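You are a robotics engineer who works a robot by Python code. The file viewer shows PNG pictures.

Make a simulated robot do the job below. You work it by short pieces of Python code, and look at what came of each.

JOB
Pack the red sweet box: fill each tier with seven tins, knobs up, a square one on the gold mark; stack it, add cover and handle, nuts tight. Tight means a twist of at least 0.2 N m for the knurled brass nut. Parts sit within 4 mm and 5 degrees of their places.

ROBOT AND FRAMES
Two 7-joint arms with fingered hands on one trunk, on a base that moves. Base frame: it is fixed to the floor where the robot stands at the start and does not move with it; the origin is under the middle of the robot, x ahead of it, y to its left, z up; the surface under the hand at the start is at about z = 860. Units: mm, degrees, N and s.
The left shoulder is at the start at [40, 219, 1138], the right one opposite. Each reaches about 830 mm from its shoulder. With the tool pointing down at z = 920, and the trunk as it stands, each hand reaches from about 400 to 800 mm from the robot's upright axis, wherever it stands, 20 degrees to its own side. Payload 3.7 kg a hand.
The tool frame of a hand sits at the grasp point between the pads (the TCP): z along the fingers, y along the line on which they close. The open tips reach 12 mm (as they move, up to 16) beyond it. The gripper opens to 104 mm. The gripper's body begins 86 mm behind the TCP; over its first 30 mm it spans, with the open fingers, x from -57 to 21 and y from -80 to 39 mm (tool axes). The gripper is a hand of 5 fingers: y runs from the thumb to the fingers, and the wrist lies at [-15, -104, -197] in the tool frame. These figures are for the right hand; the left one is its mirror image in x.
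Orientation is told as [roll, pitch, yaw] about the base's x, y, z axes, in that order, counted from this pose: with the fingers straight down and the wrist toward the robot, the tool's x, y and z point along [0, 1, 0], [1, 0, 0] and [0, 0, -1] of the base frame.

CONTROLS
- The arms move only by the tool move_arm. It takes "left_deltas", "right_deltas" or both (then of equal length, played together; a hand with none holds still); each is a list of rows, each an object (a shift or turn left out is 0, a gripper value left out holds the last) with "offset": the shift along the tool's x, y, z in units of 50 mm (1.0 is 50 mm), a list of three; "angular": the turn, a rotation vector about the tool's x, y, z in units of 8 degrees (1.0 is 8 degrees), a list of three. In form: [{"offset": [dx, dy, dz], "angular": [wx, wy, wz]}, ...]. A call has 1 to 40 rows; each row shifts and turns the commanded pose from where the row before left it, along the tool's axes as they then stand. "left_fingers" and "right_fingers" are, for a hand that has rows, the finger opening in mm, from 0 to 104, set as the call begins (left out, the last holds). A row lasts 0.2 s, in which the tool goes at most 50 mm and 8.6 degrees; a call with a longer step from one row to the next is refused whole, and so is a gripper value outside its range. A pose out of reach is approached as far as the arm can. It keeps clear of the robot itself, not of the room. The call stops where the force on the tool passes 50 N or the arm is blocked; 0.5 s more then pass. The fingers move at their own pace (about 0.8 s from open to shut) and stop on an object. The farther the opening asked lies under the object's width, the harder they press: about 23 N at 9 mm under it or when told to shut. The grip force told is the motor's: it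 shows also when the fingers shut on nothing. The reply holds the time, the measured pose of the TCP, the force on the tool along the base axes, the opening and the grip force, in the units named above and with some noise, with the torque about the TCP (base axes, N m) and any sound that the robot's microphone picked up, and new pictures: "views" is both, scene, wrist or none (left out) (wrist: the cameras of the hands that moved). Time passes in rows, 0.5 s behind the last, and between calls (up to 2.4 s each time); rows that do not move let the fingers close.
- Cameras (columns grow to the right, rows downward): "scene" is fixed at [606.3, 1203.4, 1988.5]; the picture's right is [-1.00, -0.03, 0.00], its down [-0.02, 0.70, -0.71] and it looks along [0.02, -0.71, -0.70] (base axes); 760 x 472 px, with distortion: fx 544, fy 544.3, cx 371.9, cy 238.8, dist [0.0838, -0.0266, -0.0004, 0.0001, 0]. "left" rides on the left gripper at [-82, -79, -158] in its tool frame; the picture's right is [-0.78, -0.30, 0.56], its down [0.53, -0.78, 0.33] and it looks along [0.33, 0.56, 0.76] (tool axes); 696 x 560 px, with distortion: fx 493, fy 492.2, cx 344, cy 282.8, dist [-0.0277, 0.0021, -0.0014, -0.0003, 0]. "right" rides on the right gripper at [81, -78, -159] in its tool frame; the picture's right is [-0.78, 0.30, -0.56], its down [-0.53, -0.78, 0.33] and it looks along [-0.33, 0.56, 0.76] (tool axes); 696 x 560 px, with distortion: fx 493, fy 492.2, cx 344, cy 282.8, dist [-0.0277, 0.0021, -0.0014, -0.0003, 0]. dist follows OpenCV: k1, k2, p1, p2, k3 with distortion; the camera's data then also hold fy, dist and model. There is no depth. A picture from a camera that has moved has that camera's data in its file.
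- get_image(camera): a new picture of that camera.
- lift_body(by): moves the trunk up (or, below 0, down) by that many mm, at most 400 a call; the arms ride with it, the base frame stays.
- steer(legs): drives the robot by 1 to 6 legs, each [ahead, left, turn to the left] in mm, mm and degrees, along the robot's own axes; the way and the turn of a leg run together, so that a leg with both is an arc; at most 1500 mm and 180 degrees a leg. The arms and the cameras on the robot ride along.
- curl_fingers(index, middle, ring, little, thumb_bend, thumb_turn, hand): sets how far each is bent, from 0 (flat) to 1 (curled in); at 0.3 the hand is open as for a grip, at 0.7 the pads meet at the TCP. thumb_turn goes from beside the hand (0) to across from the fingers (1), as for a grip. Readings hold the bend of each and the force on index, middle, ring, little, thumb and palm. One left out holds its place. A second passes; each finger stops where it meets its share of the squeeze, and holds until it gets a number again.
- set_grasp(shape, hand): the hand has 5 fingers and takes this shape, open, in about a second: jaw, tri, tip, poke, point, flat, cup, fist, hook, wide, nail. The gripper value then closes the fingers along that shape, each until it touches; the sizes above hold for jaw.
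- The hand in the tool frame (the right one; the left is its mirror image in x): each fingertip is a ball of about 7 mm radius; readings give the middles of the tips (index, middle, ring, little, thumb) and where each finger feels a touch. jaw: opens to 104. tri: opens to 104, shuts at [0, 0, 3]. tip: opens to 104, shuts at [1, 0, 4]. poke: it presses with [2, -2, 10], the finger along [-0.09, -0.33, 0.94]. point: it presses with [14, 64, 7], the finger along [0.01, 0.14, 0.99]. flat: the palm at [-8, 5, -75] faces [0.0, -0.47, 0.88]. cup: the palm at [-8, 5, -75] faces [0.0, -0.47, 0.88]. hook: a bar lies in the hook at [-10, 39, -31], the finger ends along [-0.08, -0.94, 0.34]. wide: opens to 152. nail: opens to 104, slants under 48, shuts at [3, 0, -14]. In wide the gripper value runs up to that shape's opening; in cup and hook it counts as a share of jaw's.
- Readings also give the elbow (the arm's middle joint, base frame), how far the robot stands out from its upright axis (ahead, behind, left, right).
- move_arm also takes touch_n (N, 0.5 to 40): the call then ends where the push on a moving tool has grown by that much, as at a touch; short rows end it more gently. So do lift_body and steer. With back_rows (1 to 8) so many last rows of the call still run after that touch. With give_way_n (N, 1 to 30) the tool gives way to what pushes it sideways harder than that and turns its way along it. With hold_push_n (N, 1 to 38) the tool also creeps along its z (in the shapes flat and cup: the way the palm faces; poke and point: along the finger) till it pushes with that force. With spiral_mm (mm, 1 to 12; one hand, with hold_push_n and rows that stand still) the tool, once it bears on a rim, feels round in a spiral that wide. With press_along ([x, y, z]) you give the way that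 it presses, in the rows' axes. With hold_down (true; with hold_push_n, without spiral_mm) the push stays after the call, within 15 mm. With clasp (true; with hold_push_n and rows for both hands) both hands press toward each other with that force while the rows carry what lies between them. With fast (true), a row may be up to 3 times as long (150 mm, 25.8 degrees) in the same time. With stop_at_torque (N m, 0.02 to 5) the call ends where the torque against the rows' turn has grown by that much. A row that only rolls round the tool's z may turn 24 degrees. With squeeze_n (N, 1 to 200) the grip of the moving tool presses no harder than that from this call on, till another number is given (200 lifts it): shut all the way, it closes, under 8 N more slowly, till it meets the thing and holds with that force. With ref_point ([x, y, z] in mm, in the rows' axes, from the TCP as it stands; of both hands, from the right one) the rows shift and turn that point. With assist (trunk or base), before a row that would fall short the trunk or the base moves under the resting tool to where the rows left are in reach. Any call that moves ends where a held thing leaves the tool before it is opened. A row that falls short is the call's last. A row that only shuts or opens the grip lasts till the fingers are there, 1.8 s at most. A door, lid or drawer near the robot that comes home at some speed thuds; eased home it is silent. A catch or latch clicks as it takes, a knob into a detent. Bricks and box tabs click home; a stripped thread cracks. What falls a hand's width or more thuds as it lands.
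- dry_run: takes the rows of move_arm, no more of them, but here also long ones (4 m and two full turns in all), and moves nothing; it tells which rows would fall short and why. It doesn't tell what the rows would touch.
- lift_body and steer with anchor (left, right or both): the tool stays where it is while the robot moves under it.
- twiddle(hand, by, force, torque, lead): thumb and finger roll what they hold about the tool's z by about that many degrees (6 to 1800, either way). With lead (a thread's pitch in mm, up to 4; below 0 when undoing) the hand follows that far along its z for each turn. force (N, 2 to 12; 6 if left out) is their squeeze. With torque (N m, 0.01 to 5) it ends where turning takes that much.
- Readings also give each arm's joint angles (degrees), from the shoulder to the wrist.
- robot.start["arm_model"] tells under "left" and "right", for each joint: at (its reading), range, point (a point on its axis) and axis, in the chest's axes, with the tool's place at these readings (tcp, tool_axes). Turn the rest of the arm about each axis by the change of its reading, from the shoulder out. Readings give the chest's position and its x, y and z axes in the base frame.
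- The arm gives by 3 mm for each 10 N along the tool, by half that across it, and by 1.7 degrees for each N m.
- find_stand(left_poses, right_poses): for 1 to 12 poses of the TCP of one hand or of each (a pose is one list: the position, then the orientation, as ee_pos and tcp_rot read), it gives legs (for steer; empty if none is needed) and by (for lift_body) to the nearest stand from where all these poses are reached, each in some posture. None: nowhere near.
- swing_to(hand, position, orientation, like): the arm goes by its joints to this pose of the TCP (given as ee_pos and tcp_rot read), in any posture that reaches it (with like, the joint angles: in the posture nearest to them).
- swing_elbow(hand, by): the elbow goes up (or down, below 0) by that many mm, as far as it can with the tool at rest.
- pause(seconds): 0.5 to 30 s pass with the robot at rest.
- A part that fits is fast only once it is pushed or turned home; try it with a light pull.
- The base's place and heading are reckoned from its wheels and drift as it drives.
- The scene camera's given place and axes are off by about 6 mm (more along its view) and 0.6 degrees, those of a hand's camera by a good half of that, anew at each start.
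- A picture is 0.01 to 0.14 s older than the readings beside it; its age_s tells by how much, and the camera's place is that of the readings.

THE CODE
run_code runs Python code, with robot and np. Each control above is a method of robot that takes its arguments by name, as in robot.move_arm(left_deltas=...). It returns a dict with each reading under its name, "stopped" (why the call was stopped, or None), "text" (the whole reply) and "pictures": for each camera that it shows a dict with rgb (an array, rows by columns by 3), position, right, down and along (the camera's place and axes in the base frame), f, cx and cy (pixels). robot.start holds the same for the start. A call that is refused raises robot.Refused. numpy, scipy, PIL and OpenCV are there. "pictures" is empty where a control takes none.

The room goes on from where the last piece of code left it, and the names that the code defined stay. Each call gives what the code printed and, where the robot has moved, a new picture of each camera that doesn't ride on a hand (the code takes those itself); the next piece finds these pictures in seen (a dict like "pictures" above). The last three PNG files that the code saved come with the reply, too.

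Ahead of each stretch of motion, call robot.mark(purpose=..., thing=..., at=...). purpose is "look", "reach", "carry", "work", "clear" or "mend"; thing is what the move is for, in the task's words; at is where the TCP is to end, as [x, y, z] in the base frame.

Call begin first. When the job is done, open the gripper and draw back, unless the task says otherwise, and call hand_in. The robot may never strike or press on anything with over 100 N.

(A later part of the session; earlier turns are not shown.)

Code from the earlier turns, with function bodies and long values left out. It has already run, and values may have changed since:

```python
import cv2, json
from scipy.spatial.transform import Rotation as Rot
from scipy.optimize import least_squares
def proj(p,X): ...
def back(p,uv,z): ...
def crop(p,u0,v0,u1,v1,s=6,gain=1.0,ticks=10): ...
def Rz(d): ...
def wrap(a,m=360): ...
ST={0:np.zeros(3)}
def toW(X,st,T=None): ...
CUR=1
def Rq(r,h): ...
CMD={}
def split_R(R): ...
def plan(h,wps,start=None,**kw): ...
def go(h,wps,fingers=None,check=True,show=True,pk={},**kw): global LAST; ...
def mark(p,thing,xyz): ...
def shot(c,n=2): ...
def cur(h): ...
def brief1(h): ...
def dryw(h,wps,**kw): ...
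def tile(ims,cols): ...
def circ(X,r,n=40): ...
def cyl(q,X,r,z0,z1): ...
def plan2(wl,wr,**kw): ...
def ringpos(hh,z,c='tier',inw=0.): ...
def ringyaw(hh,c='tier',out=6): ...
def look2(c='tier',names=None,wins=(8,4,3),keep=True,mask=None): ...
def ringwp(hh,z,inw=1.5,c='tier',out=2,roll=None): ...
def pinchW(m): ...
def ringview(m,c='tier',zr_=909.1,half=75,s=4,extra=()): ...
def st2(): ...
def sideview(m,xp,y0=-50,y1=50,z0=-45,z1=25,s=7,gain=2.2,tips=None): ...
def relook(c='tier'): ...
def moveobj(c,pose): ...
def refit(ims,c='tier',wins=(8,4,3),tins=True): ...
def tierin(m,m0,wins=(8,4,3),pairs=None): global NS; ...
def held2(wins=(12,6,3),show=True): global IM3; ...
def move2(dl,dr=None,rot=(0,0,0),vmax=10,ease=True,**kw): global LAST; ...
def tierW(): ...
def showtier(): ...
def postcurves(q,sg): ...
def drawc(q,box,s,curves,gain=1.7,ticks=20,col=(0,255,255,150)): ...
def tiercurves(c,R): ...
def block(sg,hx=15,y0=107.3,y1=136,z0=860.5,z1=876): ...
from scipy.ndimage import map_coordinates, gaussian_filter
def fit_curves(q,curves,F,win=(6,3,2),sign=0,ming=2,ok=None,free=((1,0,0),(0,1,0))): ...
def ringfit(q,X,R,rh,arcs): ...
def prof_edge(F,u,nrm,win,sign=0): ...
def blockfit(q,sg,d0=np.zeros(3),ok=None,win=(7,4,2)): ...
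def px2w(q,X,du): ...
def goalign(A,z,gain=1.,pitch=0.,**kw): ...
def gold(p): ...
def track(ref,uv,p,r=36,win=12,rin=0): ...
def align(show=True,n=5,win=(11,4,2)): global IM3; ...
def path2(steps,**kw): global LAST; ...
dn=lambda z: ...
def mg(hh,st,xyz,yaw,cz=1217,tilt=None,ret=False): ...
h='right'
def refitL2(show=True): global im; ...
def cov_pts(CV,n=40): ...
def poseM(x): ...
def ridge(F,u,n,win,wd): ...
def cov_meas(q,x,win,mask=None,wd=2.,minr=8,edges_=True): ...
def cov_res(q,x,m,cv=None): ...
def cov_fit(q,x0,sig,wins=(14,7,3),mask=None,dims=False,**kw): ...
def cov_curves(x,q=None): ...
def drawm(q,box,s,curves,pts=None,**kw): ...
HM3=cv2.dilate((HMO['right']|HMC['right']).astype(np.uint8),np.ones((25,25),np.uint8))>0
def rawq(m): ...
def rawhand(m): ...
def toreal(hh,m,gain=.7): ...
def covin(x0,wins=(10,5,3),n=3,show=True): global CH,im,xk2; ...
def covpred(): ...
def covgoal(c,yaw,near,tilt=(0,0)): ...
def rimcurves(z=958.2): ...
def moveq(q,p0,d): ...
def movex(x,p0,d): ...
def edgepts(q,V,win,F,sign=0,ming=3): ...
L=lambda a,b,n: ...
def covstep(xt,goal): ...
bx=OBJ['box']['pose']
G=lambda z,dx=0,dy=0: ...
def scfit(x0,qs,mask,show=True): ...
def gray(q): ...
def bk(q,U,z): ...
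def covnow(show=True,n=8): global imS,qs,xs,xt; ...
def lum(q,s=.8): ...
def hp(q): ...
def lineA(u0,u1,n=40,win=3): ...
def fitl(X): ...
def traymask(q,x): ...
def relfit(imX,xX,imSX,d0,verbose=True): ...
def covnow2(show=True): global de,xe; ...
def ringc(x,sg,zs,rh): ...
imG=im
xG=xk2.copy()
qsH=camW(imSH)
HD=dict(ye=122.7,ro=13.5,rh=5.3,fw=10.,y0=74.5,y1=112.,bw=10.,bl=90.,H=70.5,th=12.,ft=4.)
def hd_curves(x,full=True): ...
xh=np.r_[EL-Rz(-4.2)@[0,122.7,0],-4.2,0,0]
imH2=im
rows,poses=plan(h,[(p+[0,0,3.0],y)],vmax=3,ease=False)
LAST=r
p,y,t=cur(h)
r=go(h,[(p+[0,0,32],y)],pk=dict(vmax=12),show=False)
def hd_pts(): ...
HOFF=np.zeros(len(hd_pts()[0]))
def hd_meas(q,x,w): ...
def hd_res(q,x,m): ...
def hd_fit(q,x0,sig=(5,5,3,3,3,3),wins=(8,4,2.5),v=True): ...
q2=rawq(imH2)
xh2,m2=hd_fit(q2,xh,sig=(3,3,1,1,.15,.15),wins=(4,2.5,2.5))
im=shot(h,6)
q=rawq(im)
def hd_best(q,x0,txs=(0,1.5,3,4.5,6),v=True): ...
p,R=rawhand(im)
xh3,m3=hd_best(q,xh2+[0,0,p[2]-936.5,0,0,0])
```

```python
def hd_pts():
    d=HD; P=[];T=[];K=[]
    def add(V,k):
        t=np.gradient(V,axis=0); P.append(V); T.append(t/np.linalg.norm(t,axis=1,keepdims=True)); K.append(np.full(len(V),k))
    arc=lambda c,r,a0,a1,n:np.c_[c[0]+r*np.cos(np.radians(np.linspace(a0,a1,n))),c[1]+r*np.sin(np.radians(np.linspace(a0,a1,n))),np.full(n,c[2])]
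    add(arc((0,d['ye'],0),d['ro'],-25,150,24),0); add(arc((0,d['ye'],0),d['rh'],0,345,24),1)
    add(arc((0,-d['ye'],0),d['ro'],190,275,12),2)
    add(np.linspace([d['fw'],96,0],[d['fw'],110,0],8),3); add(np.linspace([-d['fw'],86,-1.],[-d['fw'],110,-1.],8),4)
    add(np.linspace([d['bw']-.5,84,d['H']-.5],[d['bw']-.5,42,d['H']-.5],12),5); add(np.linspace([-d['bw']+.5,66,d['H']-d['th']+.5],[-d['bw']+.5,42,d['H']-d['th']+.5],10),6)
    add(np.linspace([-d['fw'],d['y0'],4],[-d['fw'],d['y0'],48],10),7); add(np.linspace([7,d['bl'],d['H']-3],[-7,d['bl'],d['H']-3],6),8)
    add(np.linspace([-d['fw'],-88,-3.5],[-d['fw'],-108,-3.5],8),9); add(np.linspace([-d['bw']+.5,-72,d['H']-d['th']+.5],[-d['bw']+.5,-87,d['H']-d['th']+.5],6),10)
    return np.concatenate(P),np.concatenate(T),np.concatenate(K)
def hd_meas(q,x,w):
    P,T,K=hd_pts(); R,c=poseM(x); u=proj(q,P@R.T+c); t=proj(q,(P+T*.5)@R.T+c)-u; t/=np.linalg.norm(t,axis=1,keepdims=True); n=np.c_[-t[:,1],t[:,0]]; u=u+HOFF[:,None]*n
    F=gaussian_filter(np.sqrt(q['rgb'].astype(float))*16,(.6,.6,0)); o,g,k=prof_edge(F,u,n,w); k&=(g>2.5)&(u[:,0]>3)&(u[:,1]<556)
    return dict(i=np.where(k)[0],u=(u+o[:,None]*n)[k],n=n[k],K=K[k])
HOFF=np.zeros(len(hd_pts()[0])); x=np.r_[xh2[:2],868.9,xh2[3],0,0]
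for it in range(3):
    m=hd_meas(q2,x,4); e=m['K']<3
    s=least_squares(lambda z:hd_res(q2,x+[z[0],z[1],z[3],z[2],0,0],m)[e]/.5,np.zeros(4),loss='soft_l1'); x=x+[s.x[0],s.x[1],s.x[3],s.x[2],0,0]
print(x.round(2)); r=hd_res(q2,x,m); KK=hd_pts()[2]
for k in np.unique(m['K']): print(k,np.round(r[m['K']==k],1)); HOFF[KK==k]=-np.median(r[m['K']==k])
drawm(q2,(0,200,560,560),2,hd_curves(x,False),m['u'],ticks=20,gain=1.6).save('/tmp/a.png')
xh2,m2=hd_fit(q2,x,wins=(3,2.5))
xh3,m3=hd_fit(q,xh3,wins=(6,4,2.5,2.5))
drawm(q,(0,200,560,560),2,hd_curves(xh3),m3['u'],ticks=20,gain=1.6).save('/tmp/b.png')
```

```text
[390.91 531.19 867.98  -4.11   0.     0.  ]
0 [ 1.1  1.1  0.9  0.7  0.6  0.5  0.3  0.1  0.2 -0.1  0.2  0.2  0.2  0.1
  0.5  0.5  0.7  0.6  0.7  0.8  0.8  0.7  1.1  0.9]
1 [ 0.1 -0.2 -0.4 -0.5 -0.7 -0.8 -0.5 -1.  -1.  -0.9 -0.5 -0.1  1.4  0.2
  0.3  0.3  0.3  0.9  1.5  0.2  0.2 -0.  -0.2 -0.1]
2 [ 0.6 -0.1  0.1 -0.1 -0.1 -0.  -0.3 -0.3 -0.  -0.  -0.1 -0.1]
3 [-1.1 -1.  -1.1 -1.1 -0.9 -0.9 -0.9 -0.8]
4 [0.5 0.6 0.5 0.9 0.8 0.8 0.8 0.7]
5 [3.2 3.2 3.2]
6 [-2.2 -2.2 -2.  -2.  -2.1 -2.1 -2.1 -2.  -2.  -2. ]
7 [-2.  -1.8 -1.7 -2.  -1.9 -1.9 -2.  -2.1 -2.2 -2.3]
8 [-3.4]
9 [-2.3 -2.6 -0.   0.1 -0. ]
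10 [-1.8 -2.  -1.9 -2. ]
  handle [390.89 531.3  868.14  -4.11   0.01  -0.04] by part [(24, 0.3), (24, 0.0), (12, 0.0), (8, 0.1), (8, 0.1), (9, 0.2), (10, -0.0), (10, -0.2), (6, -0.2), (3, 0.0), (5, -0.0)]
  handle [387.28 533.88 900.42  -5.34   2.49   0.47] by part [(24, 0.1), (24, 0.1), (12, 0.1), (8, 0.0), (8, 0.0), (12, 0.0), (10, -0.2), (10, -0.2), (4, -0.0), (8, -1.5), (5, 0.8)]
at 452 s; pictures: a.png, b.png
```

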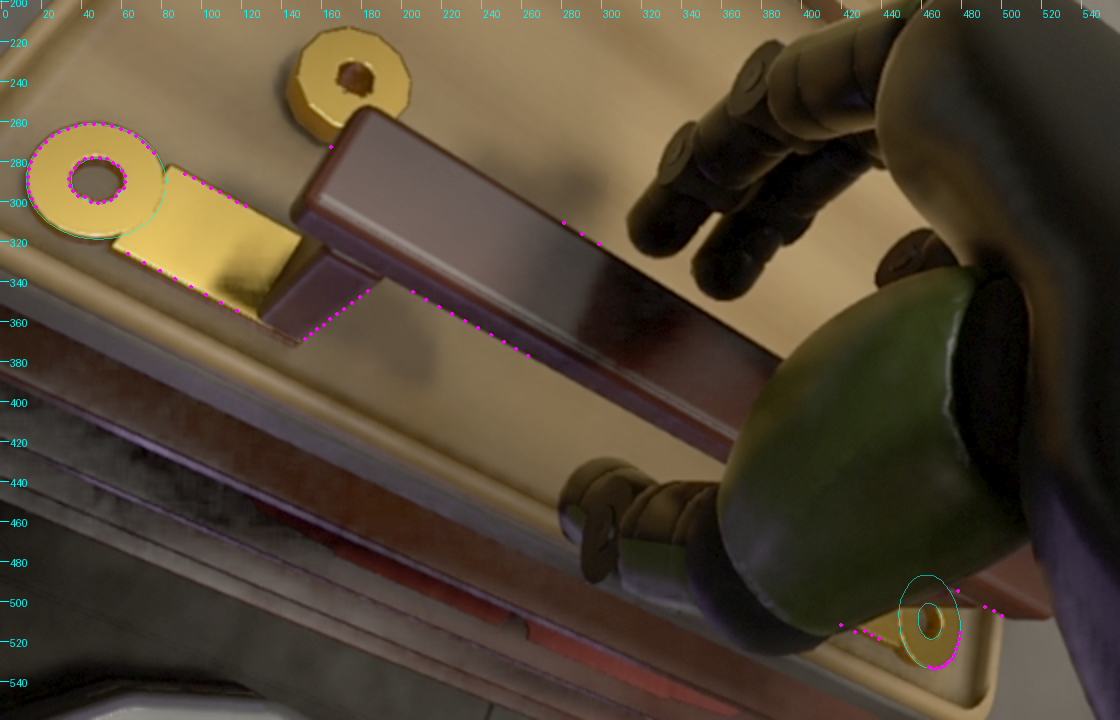

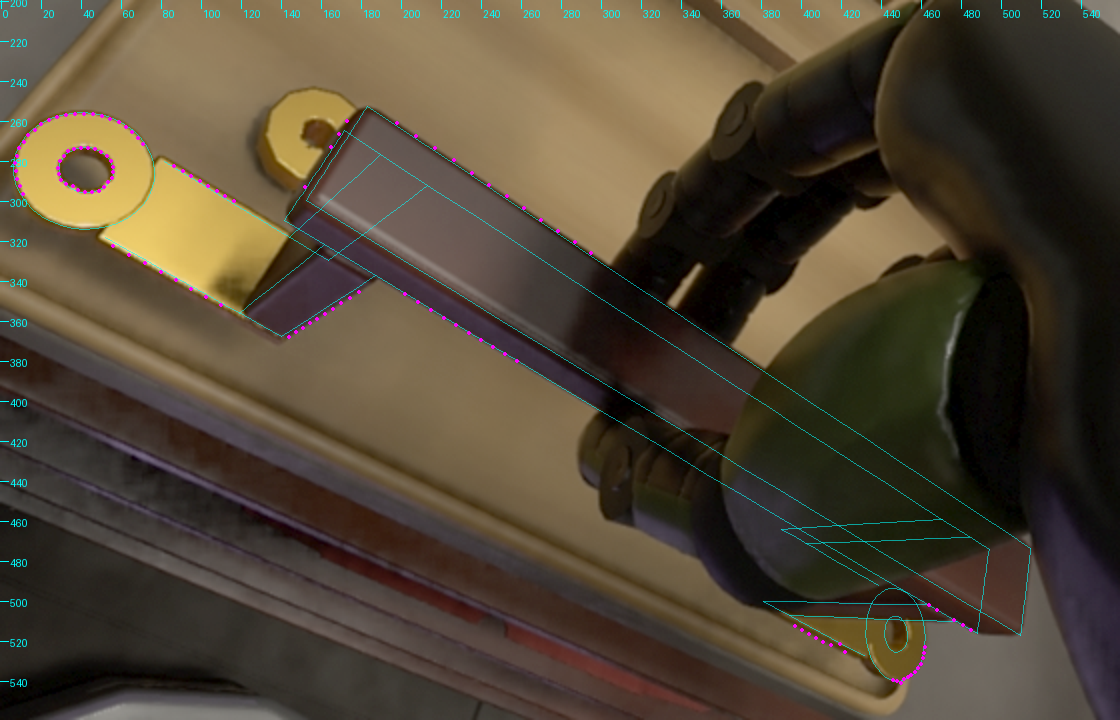

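```python
m=dict(m3); e=m3['K']<9; m={k:v[e] for k,v in m3.items()}
xh3=least_squares(lambda z:hd_res(q,z,m)/.5,xh3,loss='soft_l1').x; r=hd_res(q,xh3,m3)
for k in(9,10): HOFF[KK==k]-=np.median(r[m3['K']==k])
print(xh3.round(2))
def inhand(im,x):
    p,R=rawhand(im); Rc,c=poseM(x); return (R.T@(c-p),R.T@Rc)
HH=inhand(im,xh3)
def hgoal(x,near=0):
    Rc,c=poseM(np.array(x,float)); R=Rc@HH[1].T; p=c-R@HH[0]; y,t=split_R(R); return p,near+wrap(y-near),t
def hpred():
    p,R=toW(LAST[h+'_ee_pos'],CUR),Rz(ST[CUR][2])@Rq(LAST,h); Rc=R@HH[1]; c=p+R@HH[0]; y=np.degrees(np.arctan2(Rc[1,0],Rc[0,0])); t=np.degrees(Rot.from_matrix(Rz(-y)@Rc).as_rotvec()); return np.r_[c,y,t[:2]]
gA=hgoal([651.2-24,86.5,1004,-2.4,-.5,0]); gB=hgoal([651.2,86.5,969,-2.4,0,0]); print(gA,gB)
p,y,t=cur(h)
W=[(p+[25,-45,50],y,gA[2]*.3),([520,290,1078],-2,gA[2]),(gA[0]+[-30,35,5],gA[1],gA[2]),gA]
rows=dryw(h,W,vmax=30,rad=45); dryw(h,W+[gB],vmax=30)
r=go(h,W,pk=dict(vmax=30,rad=45),show=False); brief1(h); print(LAST['right_fingertips'],LAST.get('right_touch'),LAST['right_moment'])
im=shot(h,8); q=rawq(im); xh4,m4=hd_best(q,hpred(),txs=(-1.5,0,1.5,3))
drawm(q,(0,0,696,560),2,hd_curves(xh4),m4['u'],ticks=20,gain=1.3).save('/tmp/b.png')
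```

```text
[387.35 533.87 900.5   -5.3    2.48   0.37]
(array([ 629.14349522,  105.84205344, 1071.72530491]), np.float64(-1.5957144730731443), array([-2.94254765,  0.03610904,  0.        ])) (array([ 653.11871546,  105.25082629, 1036.89207741]), np.float64(-1.5957371604294792), array([-2.44259691,  0.0290903 ,  0.        ]))
19 every row is in reach | right fingertips at the last pose, as now bent (base frame): [[657.0, 95.0, 1066.0], [657.0, 78.0, 1067.0], [637.0, 67.0, 1137.0], [636.0, 55.0, 1142.0], [625.0, 89.0, 1068.0]]
21 every row is in reach | right fingertips at the last pose, as now bent (base frame): [[681.0, 95.0, 1031.0], [681.0, 78.0, 1032.0], [661.0, 65.0, 1102.0], [660.0, 54.0, 1107.0], [649.0, 88.0, 1033.0]]
 t 457.5  F [-0.1, -0.8, -0.3] op 16.7 ff [5.6, 7.1, 0.1, 0.0, 12.7, 0.1] q [103, 76, -98, 104, 67, -68, 45] el [281, -68, 1247] []
[[7.6, 14.8, 3.7], [-9.4, 12.7, 2.8], [-24.8, -4.9, -65.9], [-37.4, -5.1, -70.8], [0.4, -17.9, 3.2]] [[8.7, 9.2, 4.6], [-9.7, 9.4, 3.1], None, None, [0.0, -12.9, 2.7]] [0.02, 0.0, 0.0]
  handle [ 625.69   82.66 1005.44   -2.47   -0.91   -0.72] by part [(24, 0.1), (24, 0.1), (12, 0.1), (8, -0.0), (8, 0.4), (4, 0.3), (10, 0.1), (10, -0.2), (6, -0.1), (8, 0.0), (5, -0.2)]
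at 458 s; pictures: scene, b.png
```

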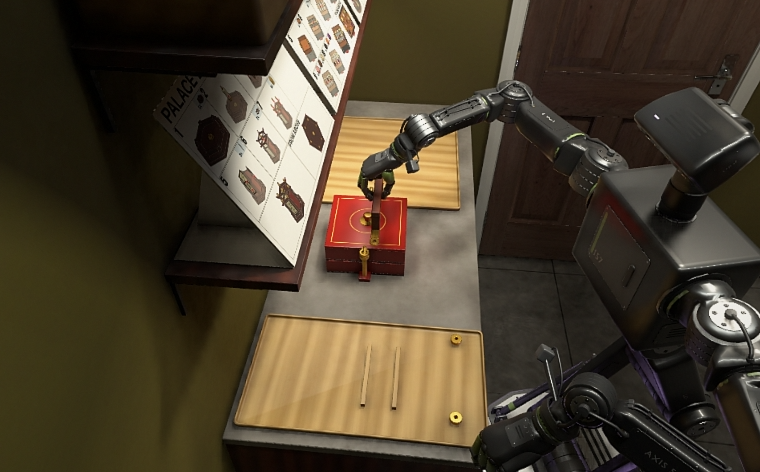

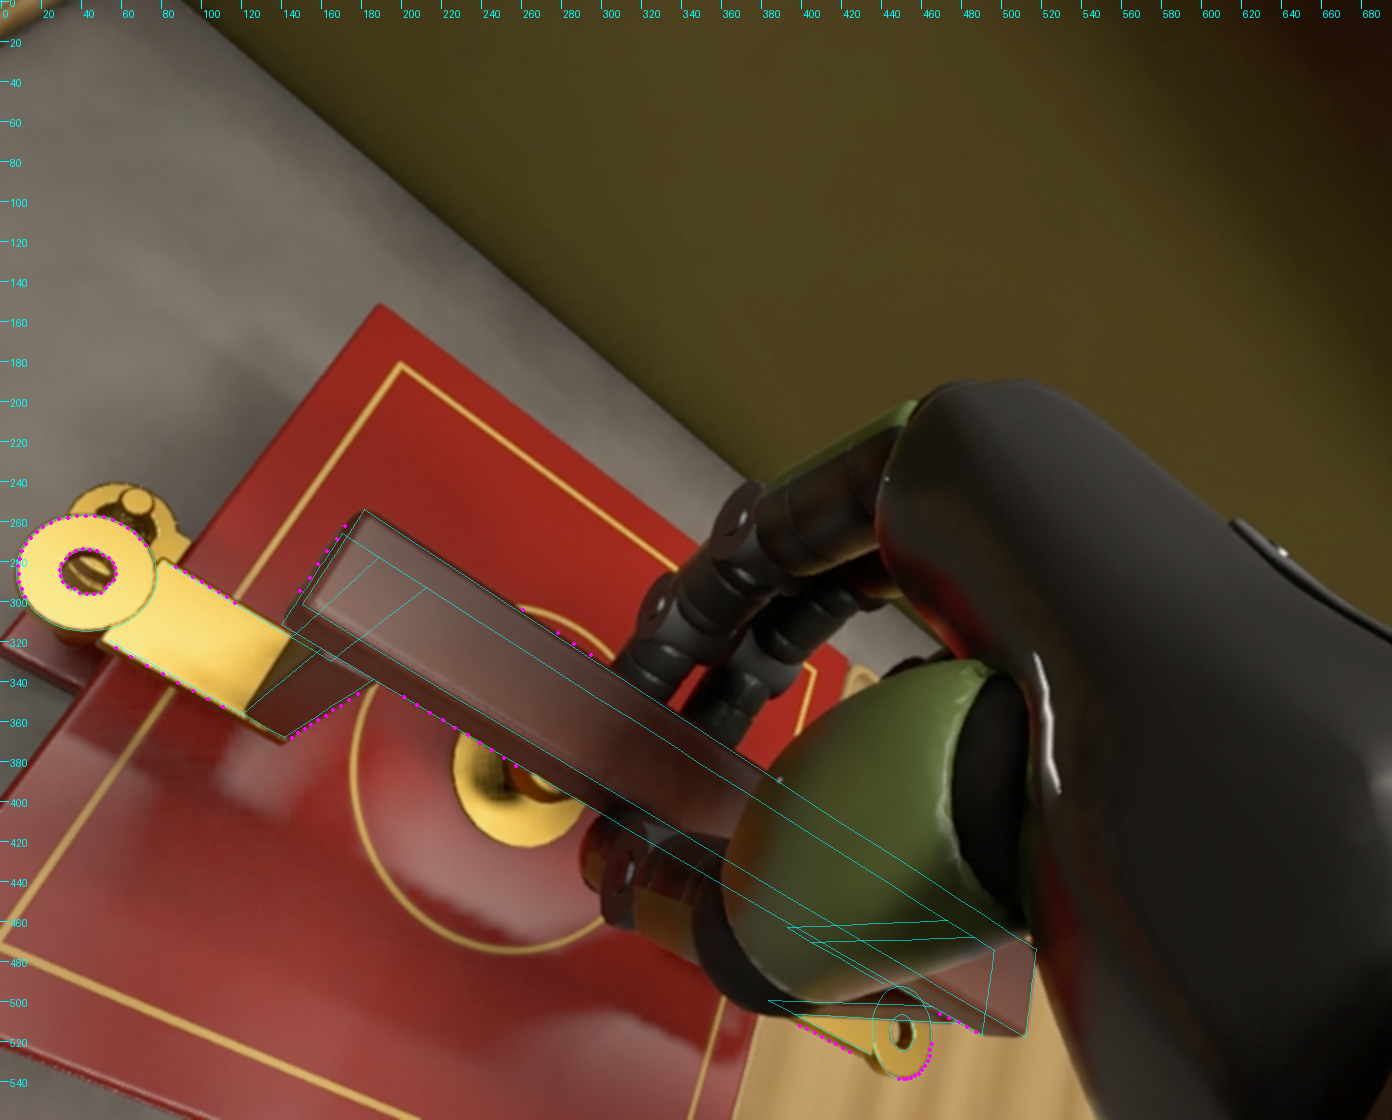

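```python
imI=im
xsc,_=scfit(np.r_[649.5,84.5,965.2,177.6,0,0],qsH,None); xsc2,_=scfit(xsc,qsH,None)
def hmask(q,x):
    m=HM3.astype(np.uint8).copy(); R,c=poseM(x); d=HD
    def hull(V): cv2.fillConvexPoly(m,cv2.convexHull(proj(q,np.array(V)@R.T+c).astype(np.int32)),1)
    box=lambda x0,y0,y1,z0,z1:[[sx*x0,yy,zz] for sx in(1,-1) for yy in(y0,y1) for zz in(z0,z1)]
    hull(box(12,-92,92,55,71))
    for sg in(1,-1): hull(box(12,sg*70,sg*84,-4,60)); hull(box(14.5,sg*70,sg*138,-4,0))
    return cv2.dilate(m,np.ones((5,5),np.uint8))>0
xc4,mc4=cov_fit(q,np.r_[651.9,86,965.6,177.7,0,0],np.array([8,8,8,3,.2,.2]),wins=(12,6,3,2.5),mask=hmask(q,xh4))
Rc,c=poseM(xc4)
SL=back(q,np.array([[67.7,250.2]]),c[2]+20.4)[0]; print('stud L raw',SL.round(2),'in cover',(Rc.T@(SL-c)).round(2))
# picture G: the same stud and the right one at the picture's edge
qG=rawq(imG); RG,cG=poseM(xG); SG_=back(qG,np.array([[46.5,157.7]]),cG[2]+20.4+.5)[0]; print('G: in cover',(RG.T@(SG_-cG)).round(2))
SR=SL+Rz(xc4[3]+(bx[2]+180-xsc2[3]))@[0,245.4,0]; print('stud R in cover',(Rc.T@(SR-c)).round(2))
SRG=cG+RG@(Rc.T@(SR-c))
tile([drawc(q,(40,225,100,285),11,cyl(q,SL,3.9,SL[2]-20,SL[2]-1)+[circ(SL,3)],ticks=10),drawc(qG,(455,500,525,560),11,cyl(qG,SRG,3.9,SRG[2]-20,SRG[2]-1)+[circ((0,122.7,0),r_)@RG.T+cG for r_ in(12.5,4.8)],ticks=10,gain=1.5)],2).save('/tmp/a.png')
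drawm(q,(0,100,696,560),2,cov_curves(xc4),mc4['u'],ticks=20,gain=1.3).save('/tmp/b.png')
```

```text
scene: shift (z held) [-0.19 -0.26 -0.02] pts 224 med 0.18 -> [649.31  84.24 965.2  177.58   0.     0.  ]
  scene: shift (z held) [ 0.  0. -0.] pts 224 med 0.18 -> [649.31  84.24 965.2  177.58   0.     0.  ]
  cover [652.48  84.5  964.41 177.53  -0.08  -0.23] pts [75 26 22] med 0.05 out 0
stud L raw [657.38 207.31 984.81] in cover [   0.47 -122.93   20.23]
G: in cover [   0.61 -123.27   20.32]
stud R in cover [  0.45 122.47  20.57]
at 458 s; pictures: a.png, b.png
```

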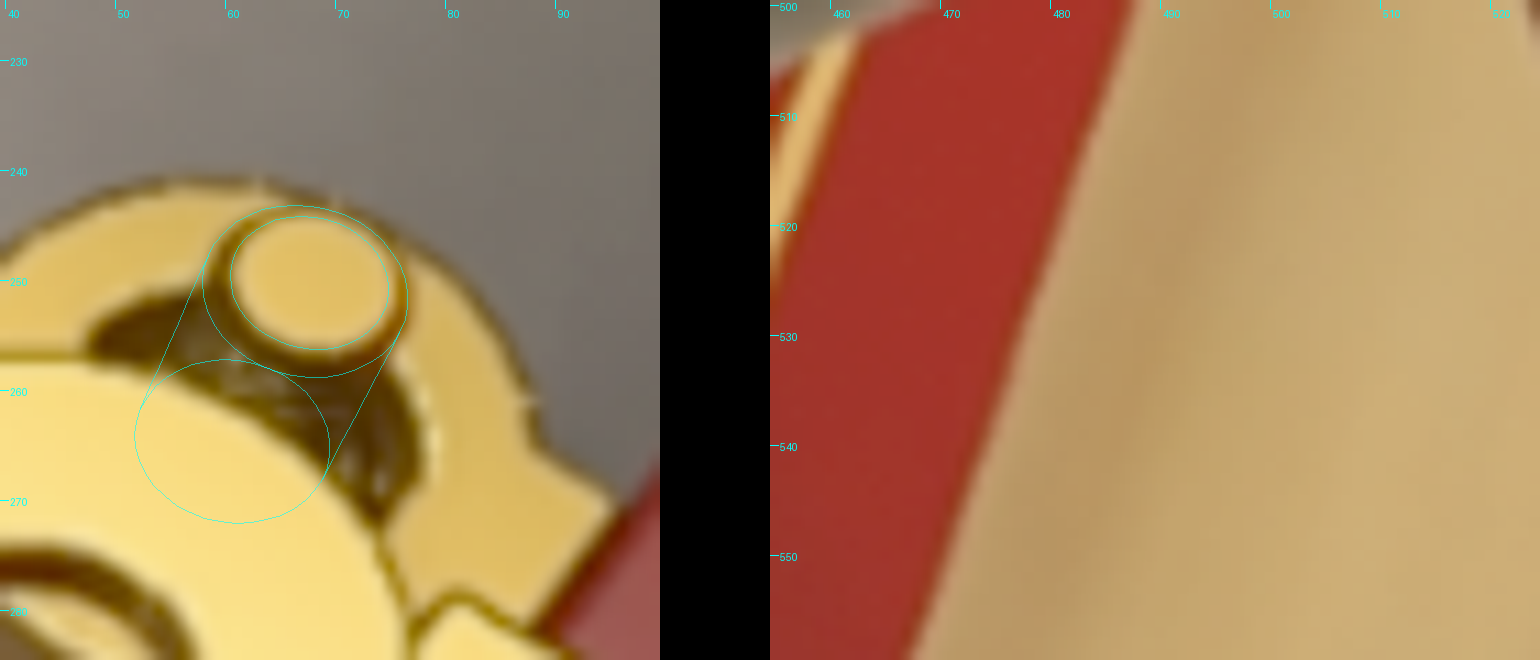

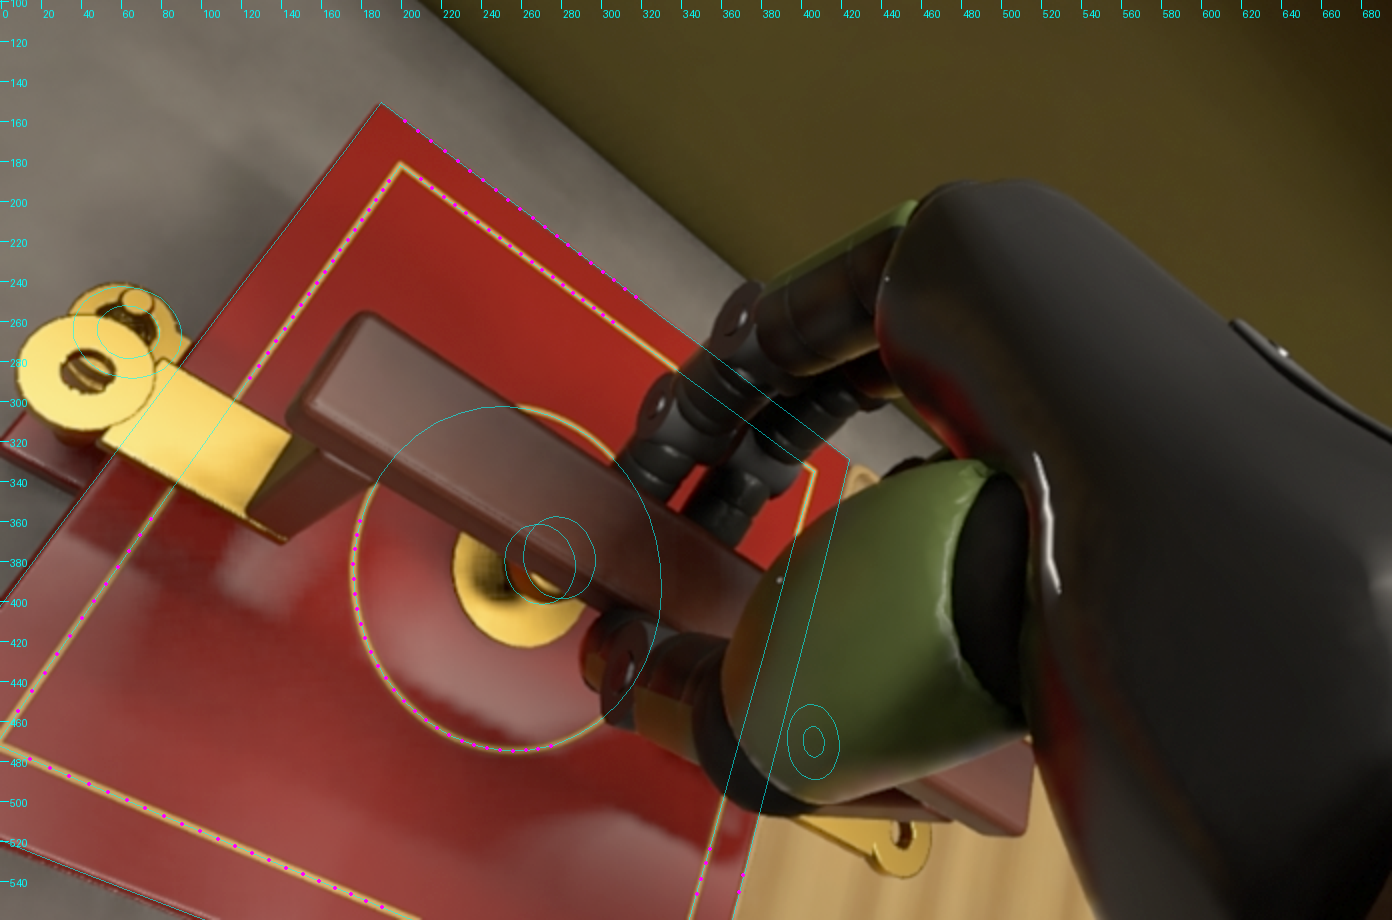

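```python
SLc=np.array([.5,-123.05,20.3]); SRc=np.array([.5,122.4,20.3])
def hrel(xh,xc):
    Rc,c=poseM(xc); Rh,o=poseM(xh); return (o+Rh@[0,122.7,-4])-(c+Rc@SLc),(o+Rh@[0,-122.7,-4])-(c+Rc@SRc)
def hnow(show=True,n=8):
    global im,q,xh4,xc4,HH
    pr=hpred(); im=shot(h,n); q=rawq(im); xh4,m4=hd_best(q,pr,txs=(-1.5,0,1.5)); HH=inhand(im,xh4)
    xc4,mc=cov_fit(q,xc4,np.array([8,8,8,3,.3,.3]),wins=(8,4,2.5),mask=hmask(q,xh4)); a,b=hrel(xh4,xc4); print('  eyelet-stud: left',a.round(1),'right',b.round(1))
    if show:
        Rc,c=poseM(xc4); S=[c+Rc@s for s in(SLc,SRc)]; cs=hd_curves(xh4,False)+sum([cyl(q,s,3.9,s[2]-20,s[2]-1)+[circ(s,3)] for s in S],[])
        tile([drawc(q,(0,240,100,340),6,cs,ticks=10,gain=1.1),drawc(q,(395,465,495,560),6,cs,ticks=10,gain=1.4),crop(q,0,240,100,340,6,1.1,ticks=10),crop(q,395,465,495,560,6,1.4,ticks=10)],2).save('/tmp/a.png')
def hstep(zl,zr,off=(0,0)):
    "goal: the eyelets' undersides zl, zr over the studs' tops"
    Rc,c=poseM(xc4); a=c+Rc@SLc+[off[0],off[1],zl]; b=c+Rc@SRc+[off[0],off[1],zr]; d=a-b; yaw=np.degrees(np.arctan2(-d[0],d[1])); tx=np.degrees(np.arcsin(d[2]/np.linalg.norm(d)))
    x=np.r_[0,0,0,yaw,tx,0]; R,_=poseM(x); x[:3]=(a+b)/2+R@[0,0,4]; return covstep(xh4,x)
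HH=inhand(imI,xh4); print(hrel(xh4,xc4))
g=hstep(3.5,6); g0=hstep(9,11.5,(-4,0)); print(g)
r=go(h,[g0,g],pk=dict(vmax=9,wmax=2,rad=5),show=False); brief1(h)
hnow()
```

```text
(array([-26.30379175,  -2.2594329 ,  14.61652607]), array([-26.35396211,  -2.17659773,  18.84436948]))
(array([ 656.32785855,  107.52736287, 1059.87226471]), np.float64(-1.5736468575906422), array([-2.52789421,  0.7461259 , -0.        ]))
 t 458.9  F [0.1, -0.4, -1.4] op 16.6 ff [5.8, 6.5, 0.0, 0.1, 12.4, 0.0] q [103, 71, -101, 96, 68, -65, 43] el [305, -55, 1256] []
  handle [653.69  86.8  992.08  -2.02   0.54   0.76] by part [(20, 0.1), (22, 0.0), (12, 0.0), (8, -0.2), (8, 0.4), (5, 0.3), (10, 0.2), (10, -0.4), (6, -1.5), (3, -0.5), (5, -0.1)]
  cover [653.07  85.28 963.61 177.41  -0.18  -0.27] pts [48 39 21] med 0.05 out 0
  eyelet-stud: left [-0.3  1.3  4.9] right [2.2 1.3 3.4]
at 459 s; pictures: scene, a.png
```

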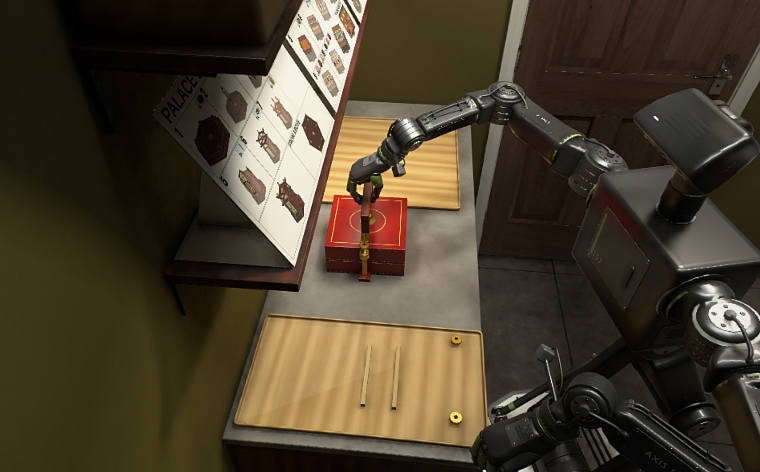

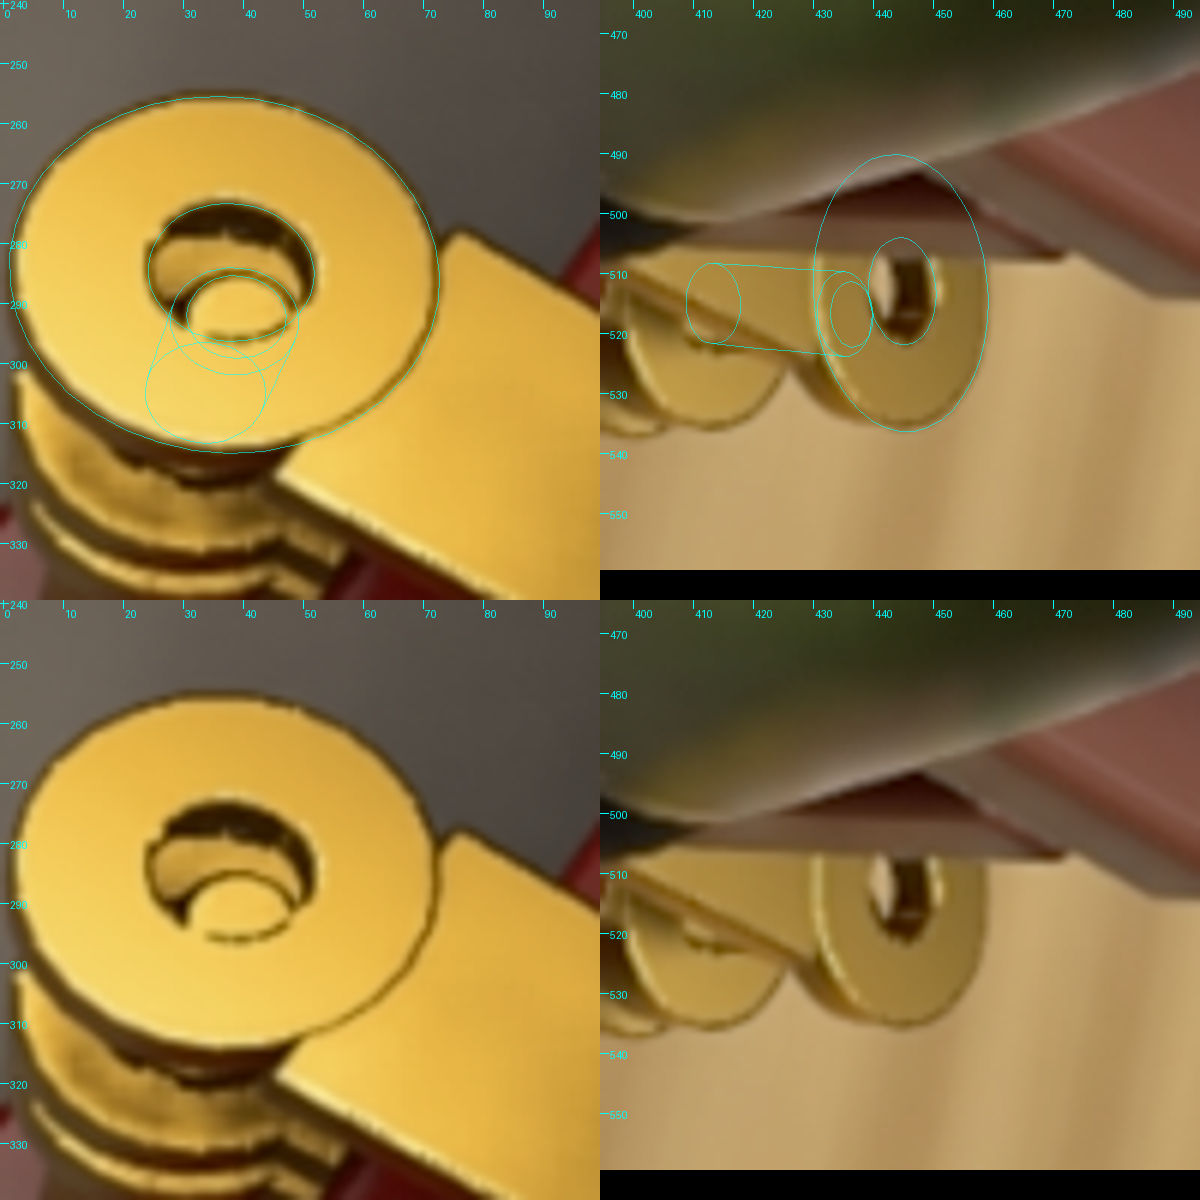

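```python
r=go(h,[hstep(1.8,3)],pk=dict(vmax=2,wmax=.8),show=False); brief1(h)
hnow()
```

```text
t 459.8  F [-0.7, 0.1, -1.3] op 16.6 ff [5.9, 6.5, 0.0, 0.0, 12.3, 0.0] q [103, 71, -101, 97, 67, -65, 44] el [304, -56, 1252] []
  handle [651.12  84.78 989.67  -2.56   0.08   0.15] by part [(20, 0.1), (21, 0.1), (12, -0.0), (8, -0.1), (8, 0.3), (3, 0.3), (9, 0.2), (10, -0.1), (3, -2.0), (5, 0.6), (6, -0.7)]
  cover [651.49  84.38 964.25 177.45  -0.11  -0.15] pts [47 38 21] med 0.07 out 0
  eyelet-stud: left [0.1 0.1 1. ] right [0.  0.1 1.2]
at 460 s; pictures: scene, a.png
```

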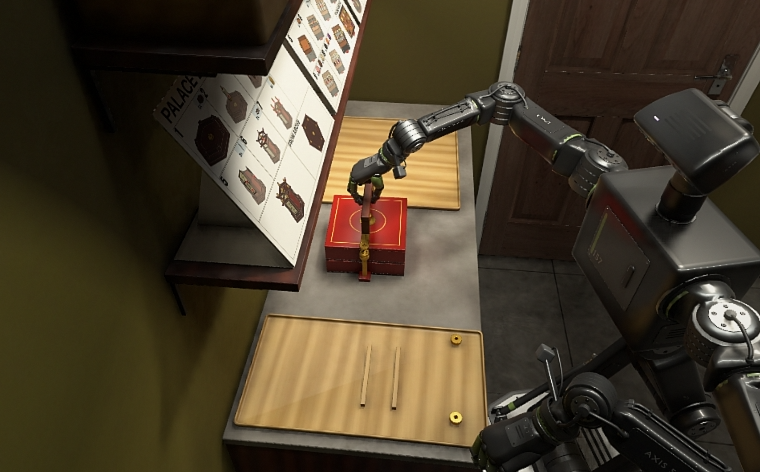

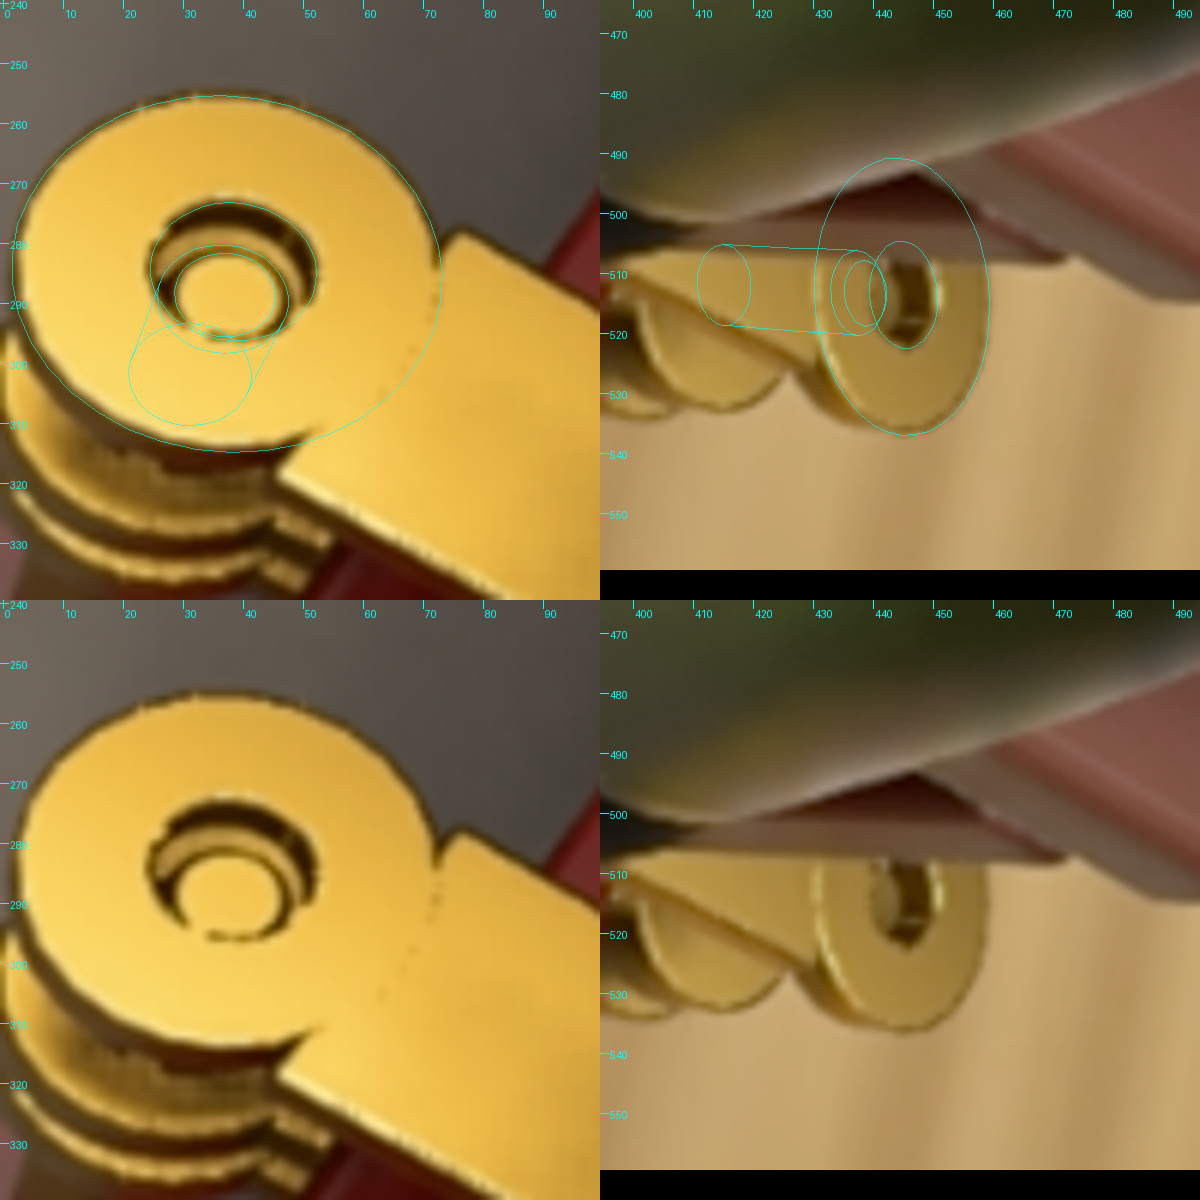

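```python
p,y,t=cur(h)
r=go(h,[(p+[0,0,-7],y,t)],pk=dict(vmax=2.2),show=False,touch_n=2.5); brief1(h)
hnow()
```

```text
t 461.1  F [-1.0, 0.6, -1.1] op 16.6 ff [5.8, 6.6, 0.1, 0.1, 12.4, 0.1] q [102, 71, -102, 98, 66, -64, 45] el [303, -56, 1252] []
  handle [651.06  85.3  983.05  -2.66  -0.56   0.36] by part [(24, 0.1), (22, 0.4), (12, -0.0), (8, -0.1), (8, 0.4), (2, 0.3), (10, 0.1), (9, 0.1), (5, 0.2), (4, 0.4), (6, -0.7)]
  cover [652.05  84.51 964.55 177.44  -0.1   -0.22] pts [46 37 20] med 0.06 out 0
  eyelet-stud: left [-0.4  0.4 -7.2] right [-0.8  0.5 -4.4]
at 461 s; pictures: scene, a.png
```

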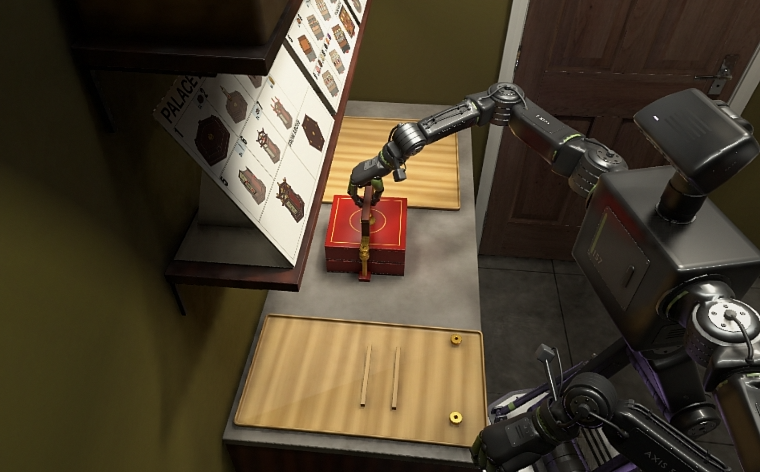

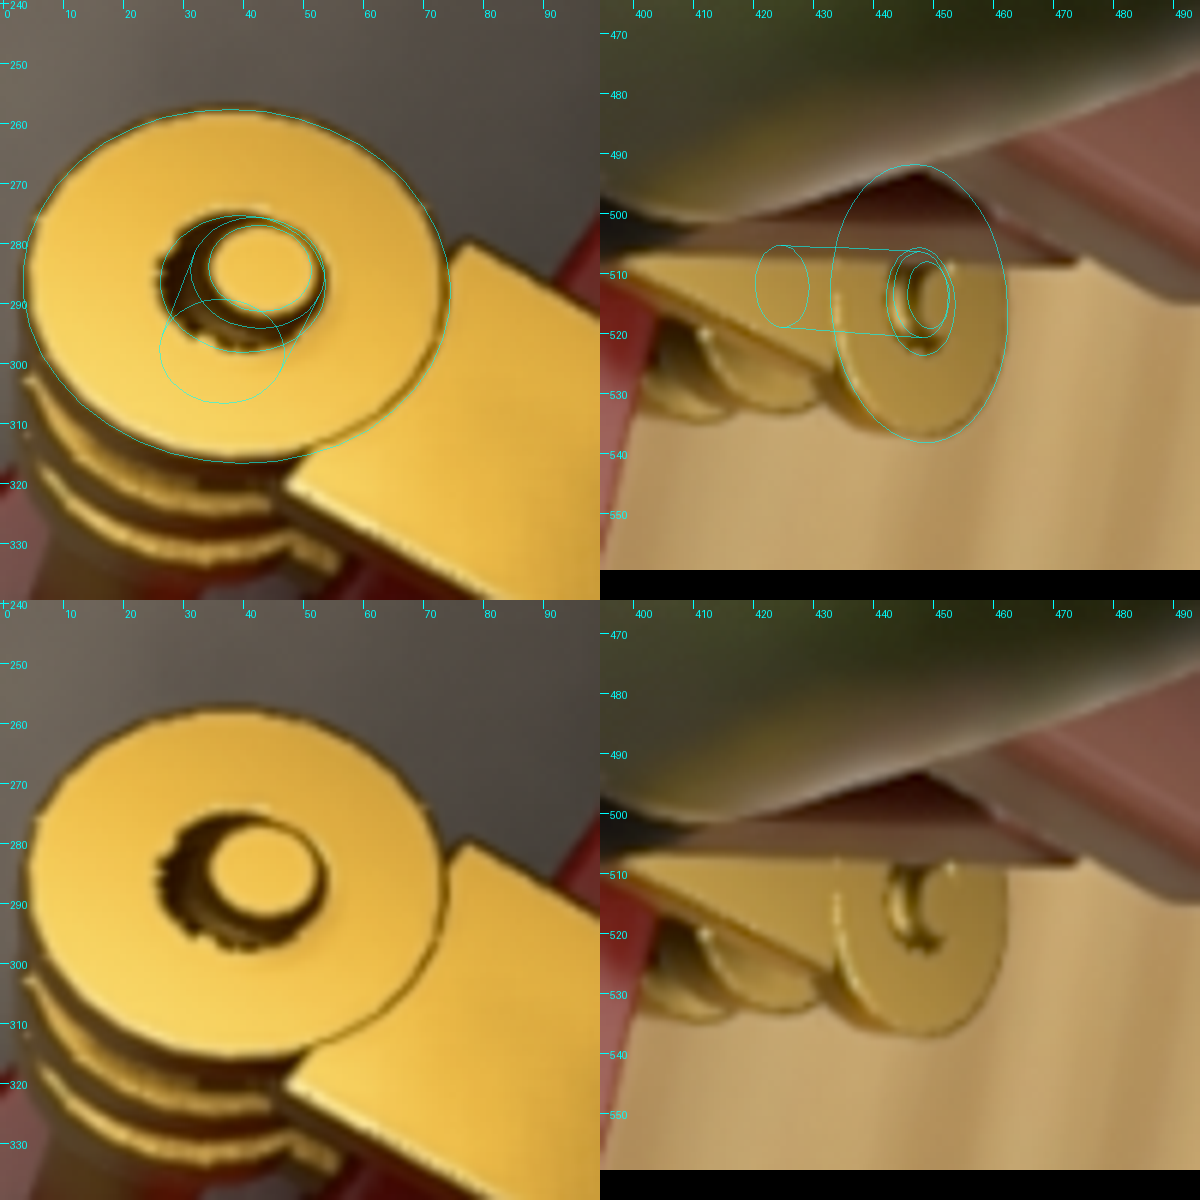

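```python
p,y,t=cur(h)
r=go(h,[(p+[.5,-.4,-3],y,t),(p+[.5,-.4,-17.5],y,t)],pk=dict(vmax=2.6,rad=1),show=False,touch_n=3.5); brief1(h)
hnow()
```

```text
t 463.1 STOP stopped in row 7 (right hand): the force on the tool changed by as much as was asked; the  F [0.0, -0.3, -0.7] op 16.6 ff [5.7, 6.7, 0.0, 0.0, 12.6, 0.0] q [100, 71, -102, 97, 65, -62, 46] el [302, -55, 1250] []
  handle [651.73  84.89 970.36  -2.67   0.     0.77] by part [(20, 0.1), (18, 0.2), (12, 0.0), (8, -0.1), (8, 0.5), (5, 0.2), (10, 0.1), (10, -0.1), (6, 0.0), (1, -0.5), (5, -0.1)]
  cover [652.01  84.62 964.41 177.37  -0.06  -0.25] pts [45 36 19] med 0.06 out 0
  eyelet-stud: left [  0.2  -0.1 -18.5] right [ -0.   -0.  -18.2]
at 463 s; pictures: scene, a.png
```

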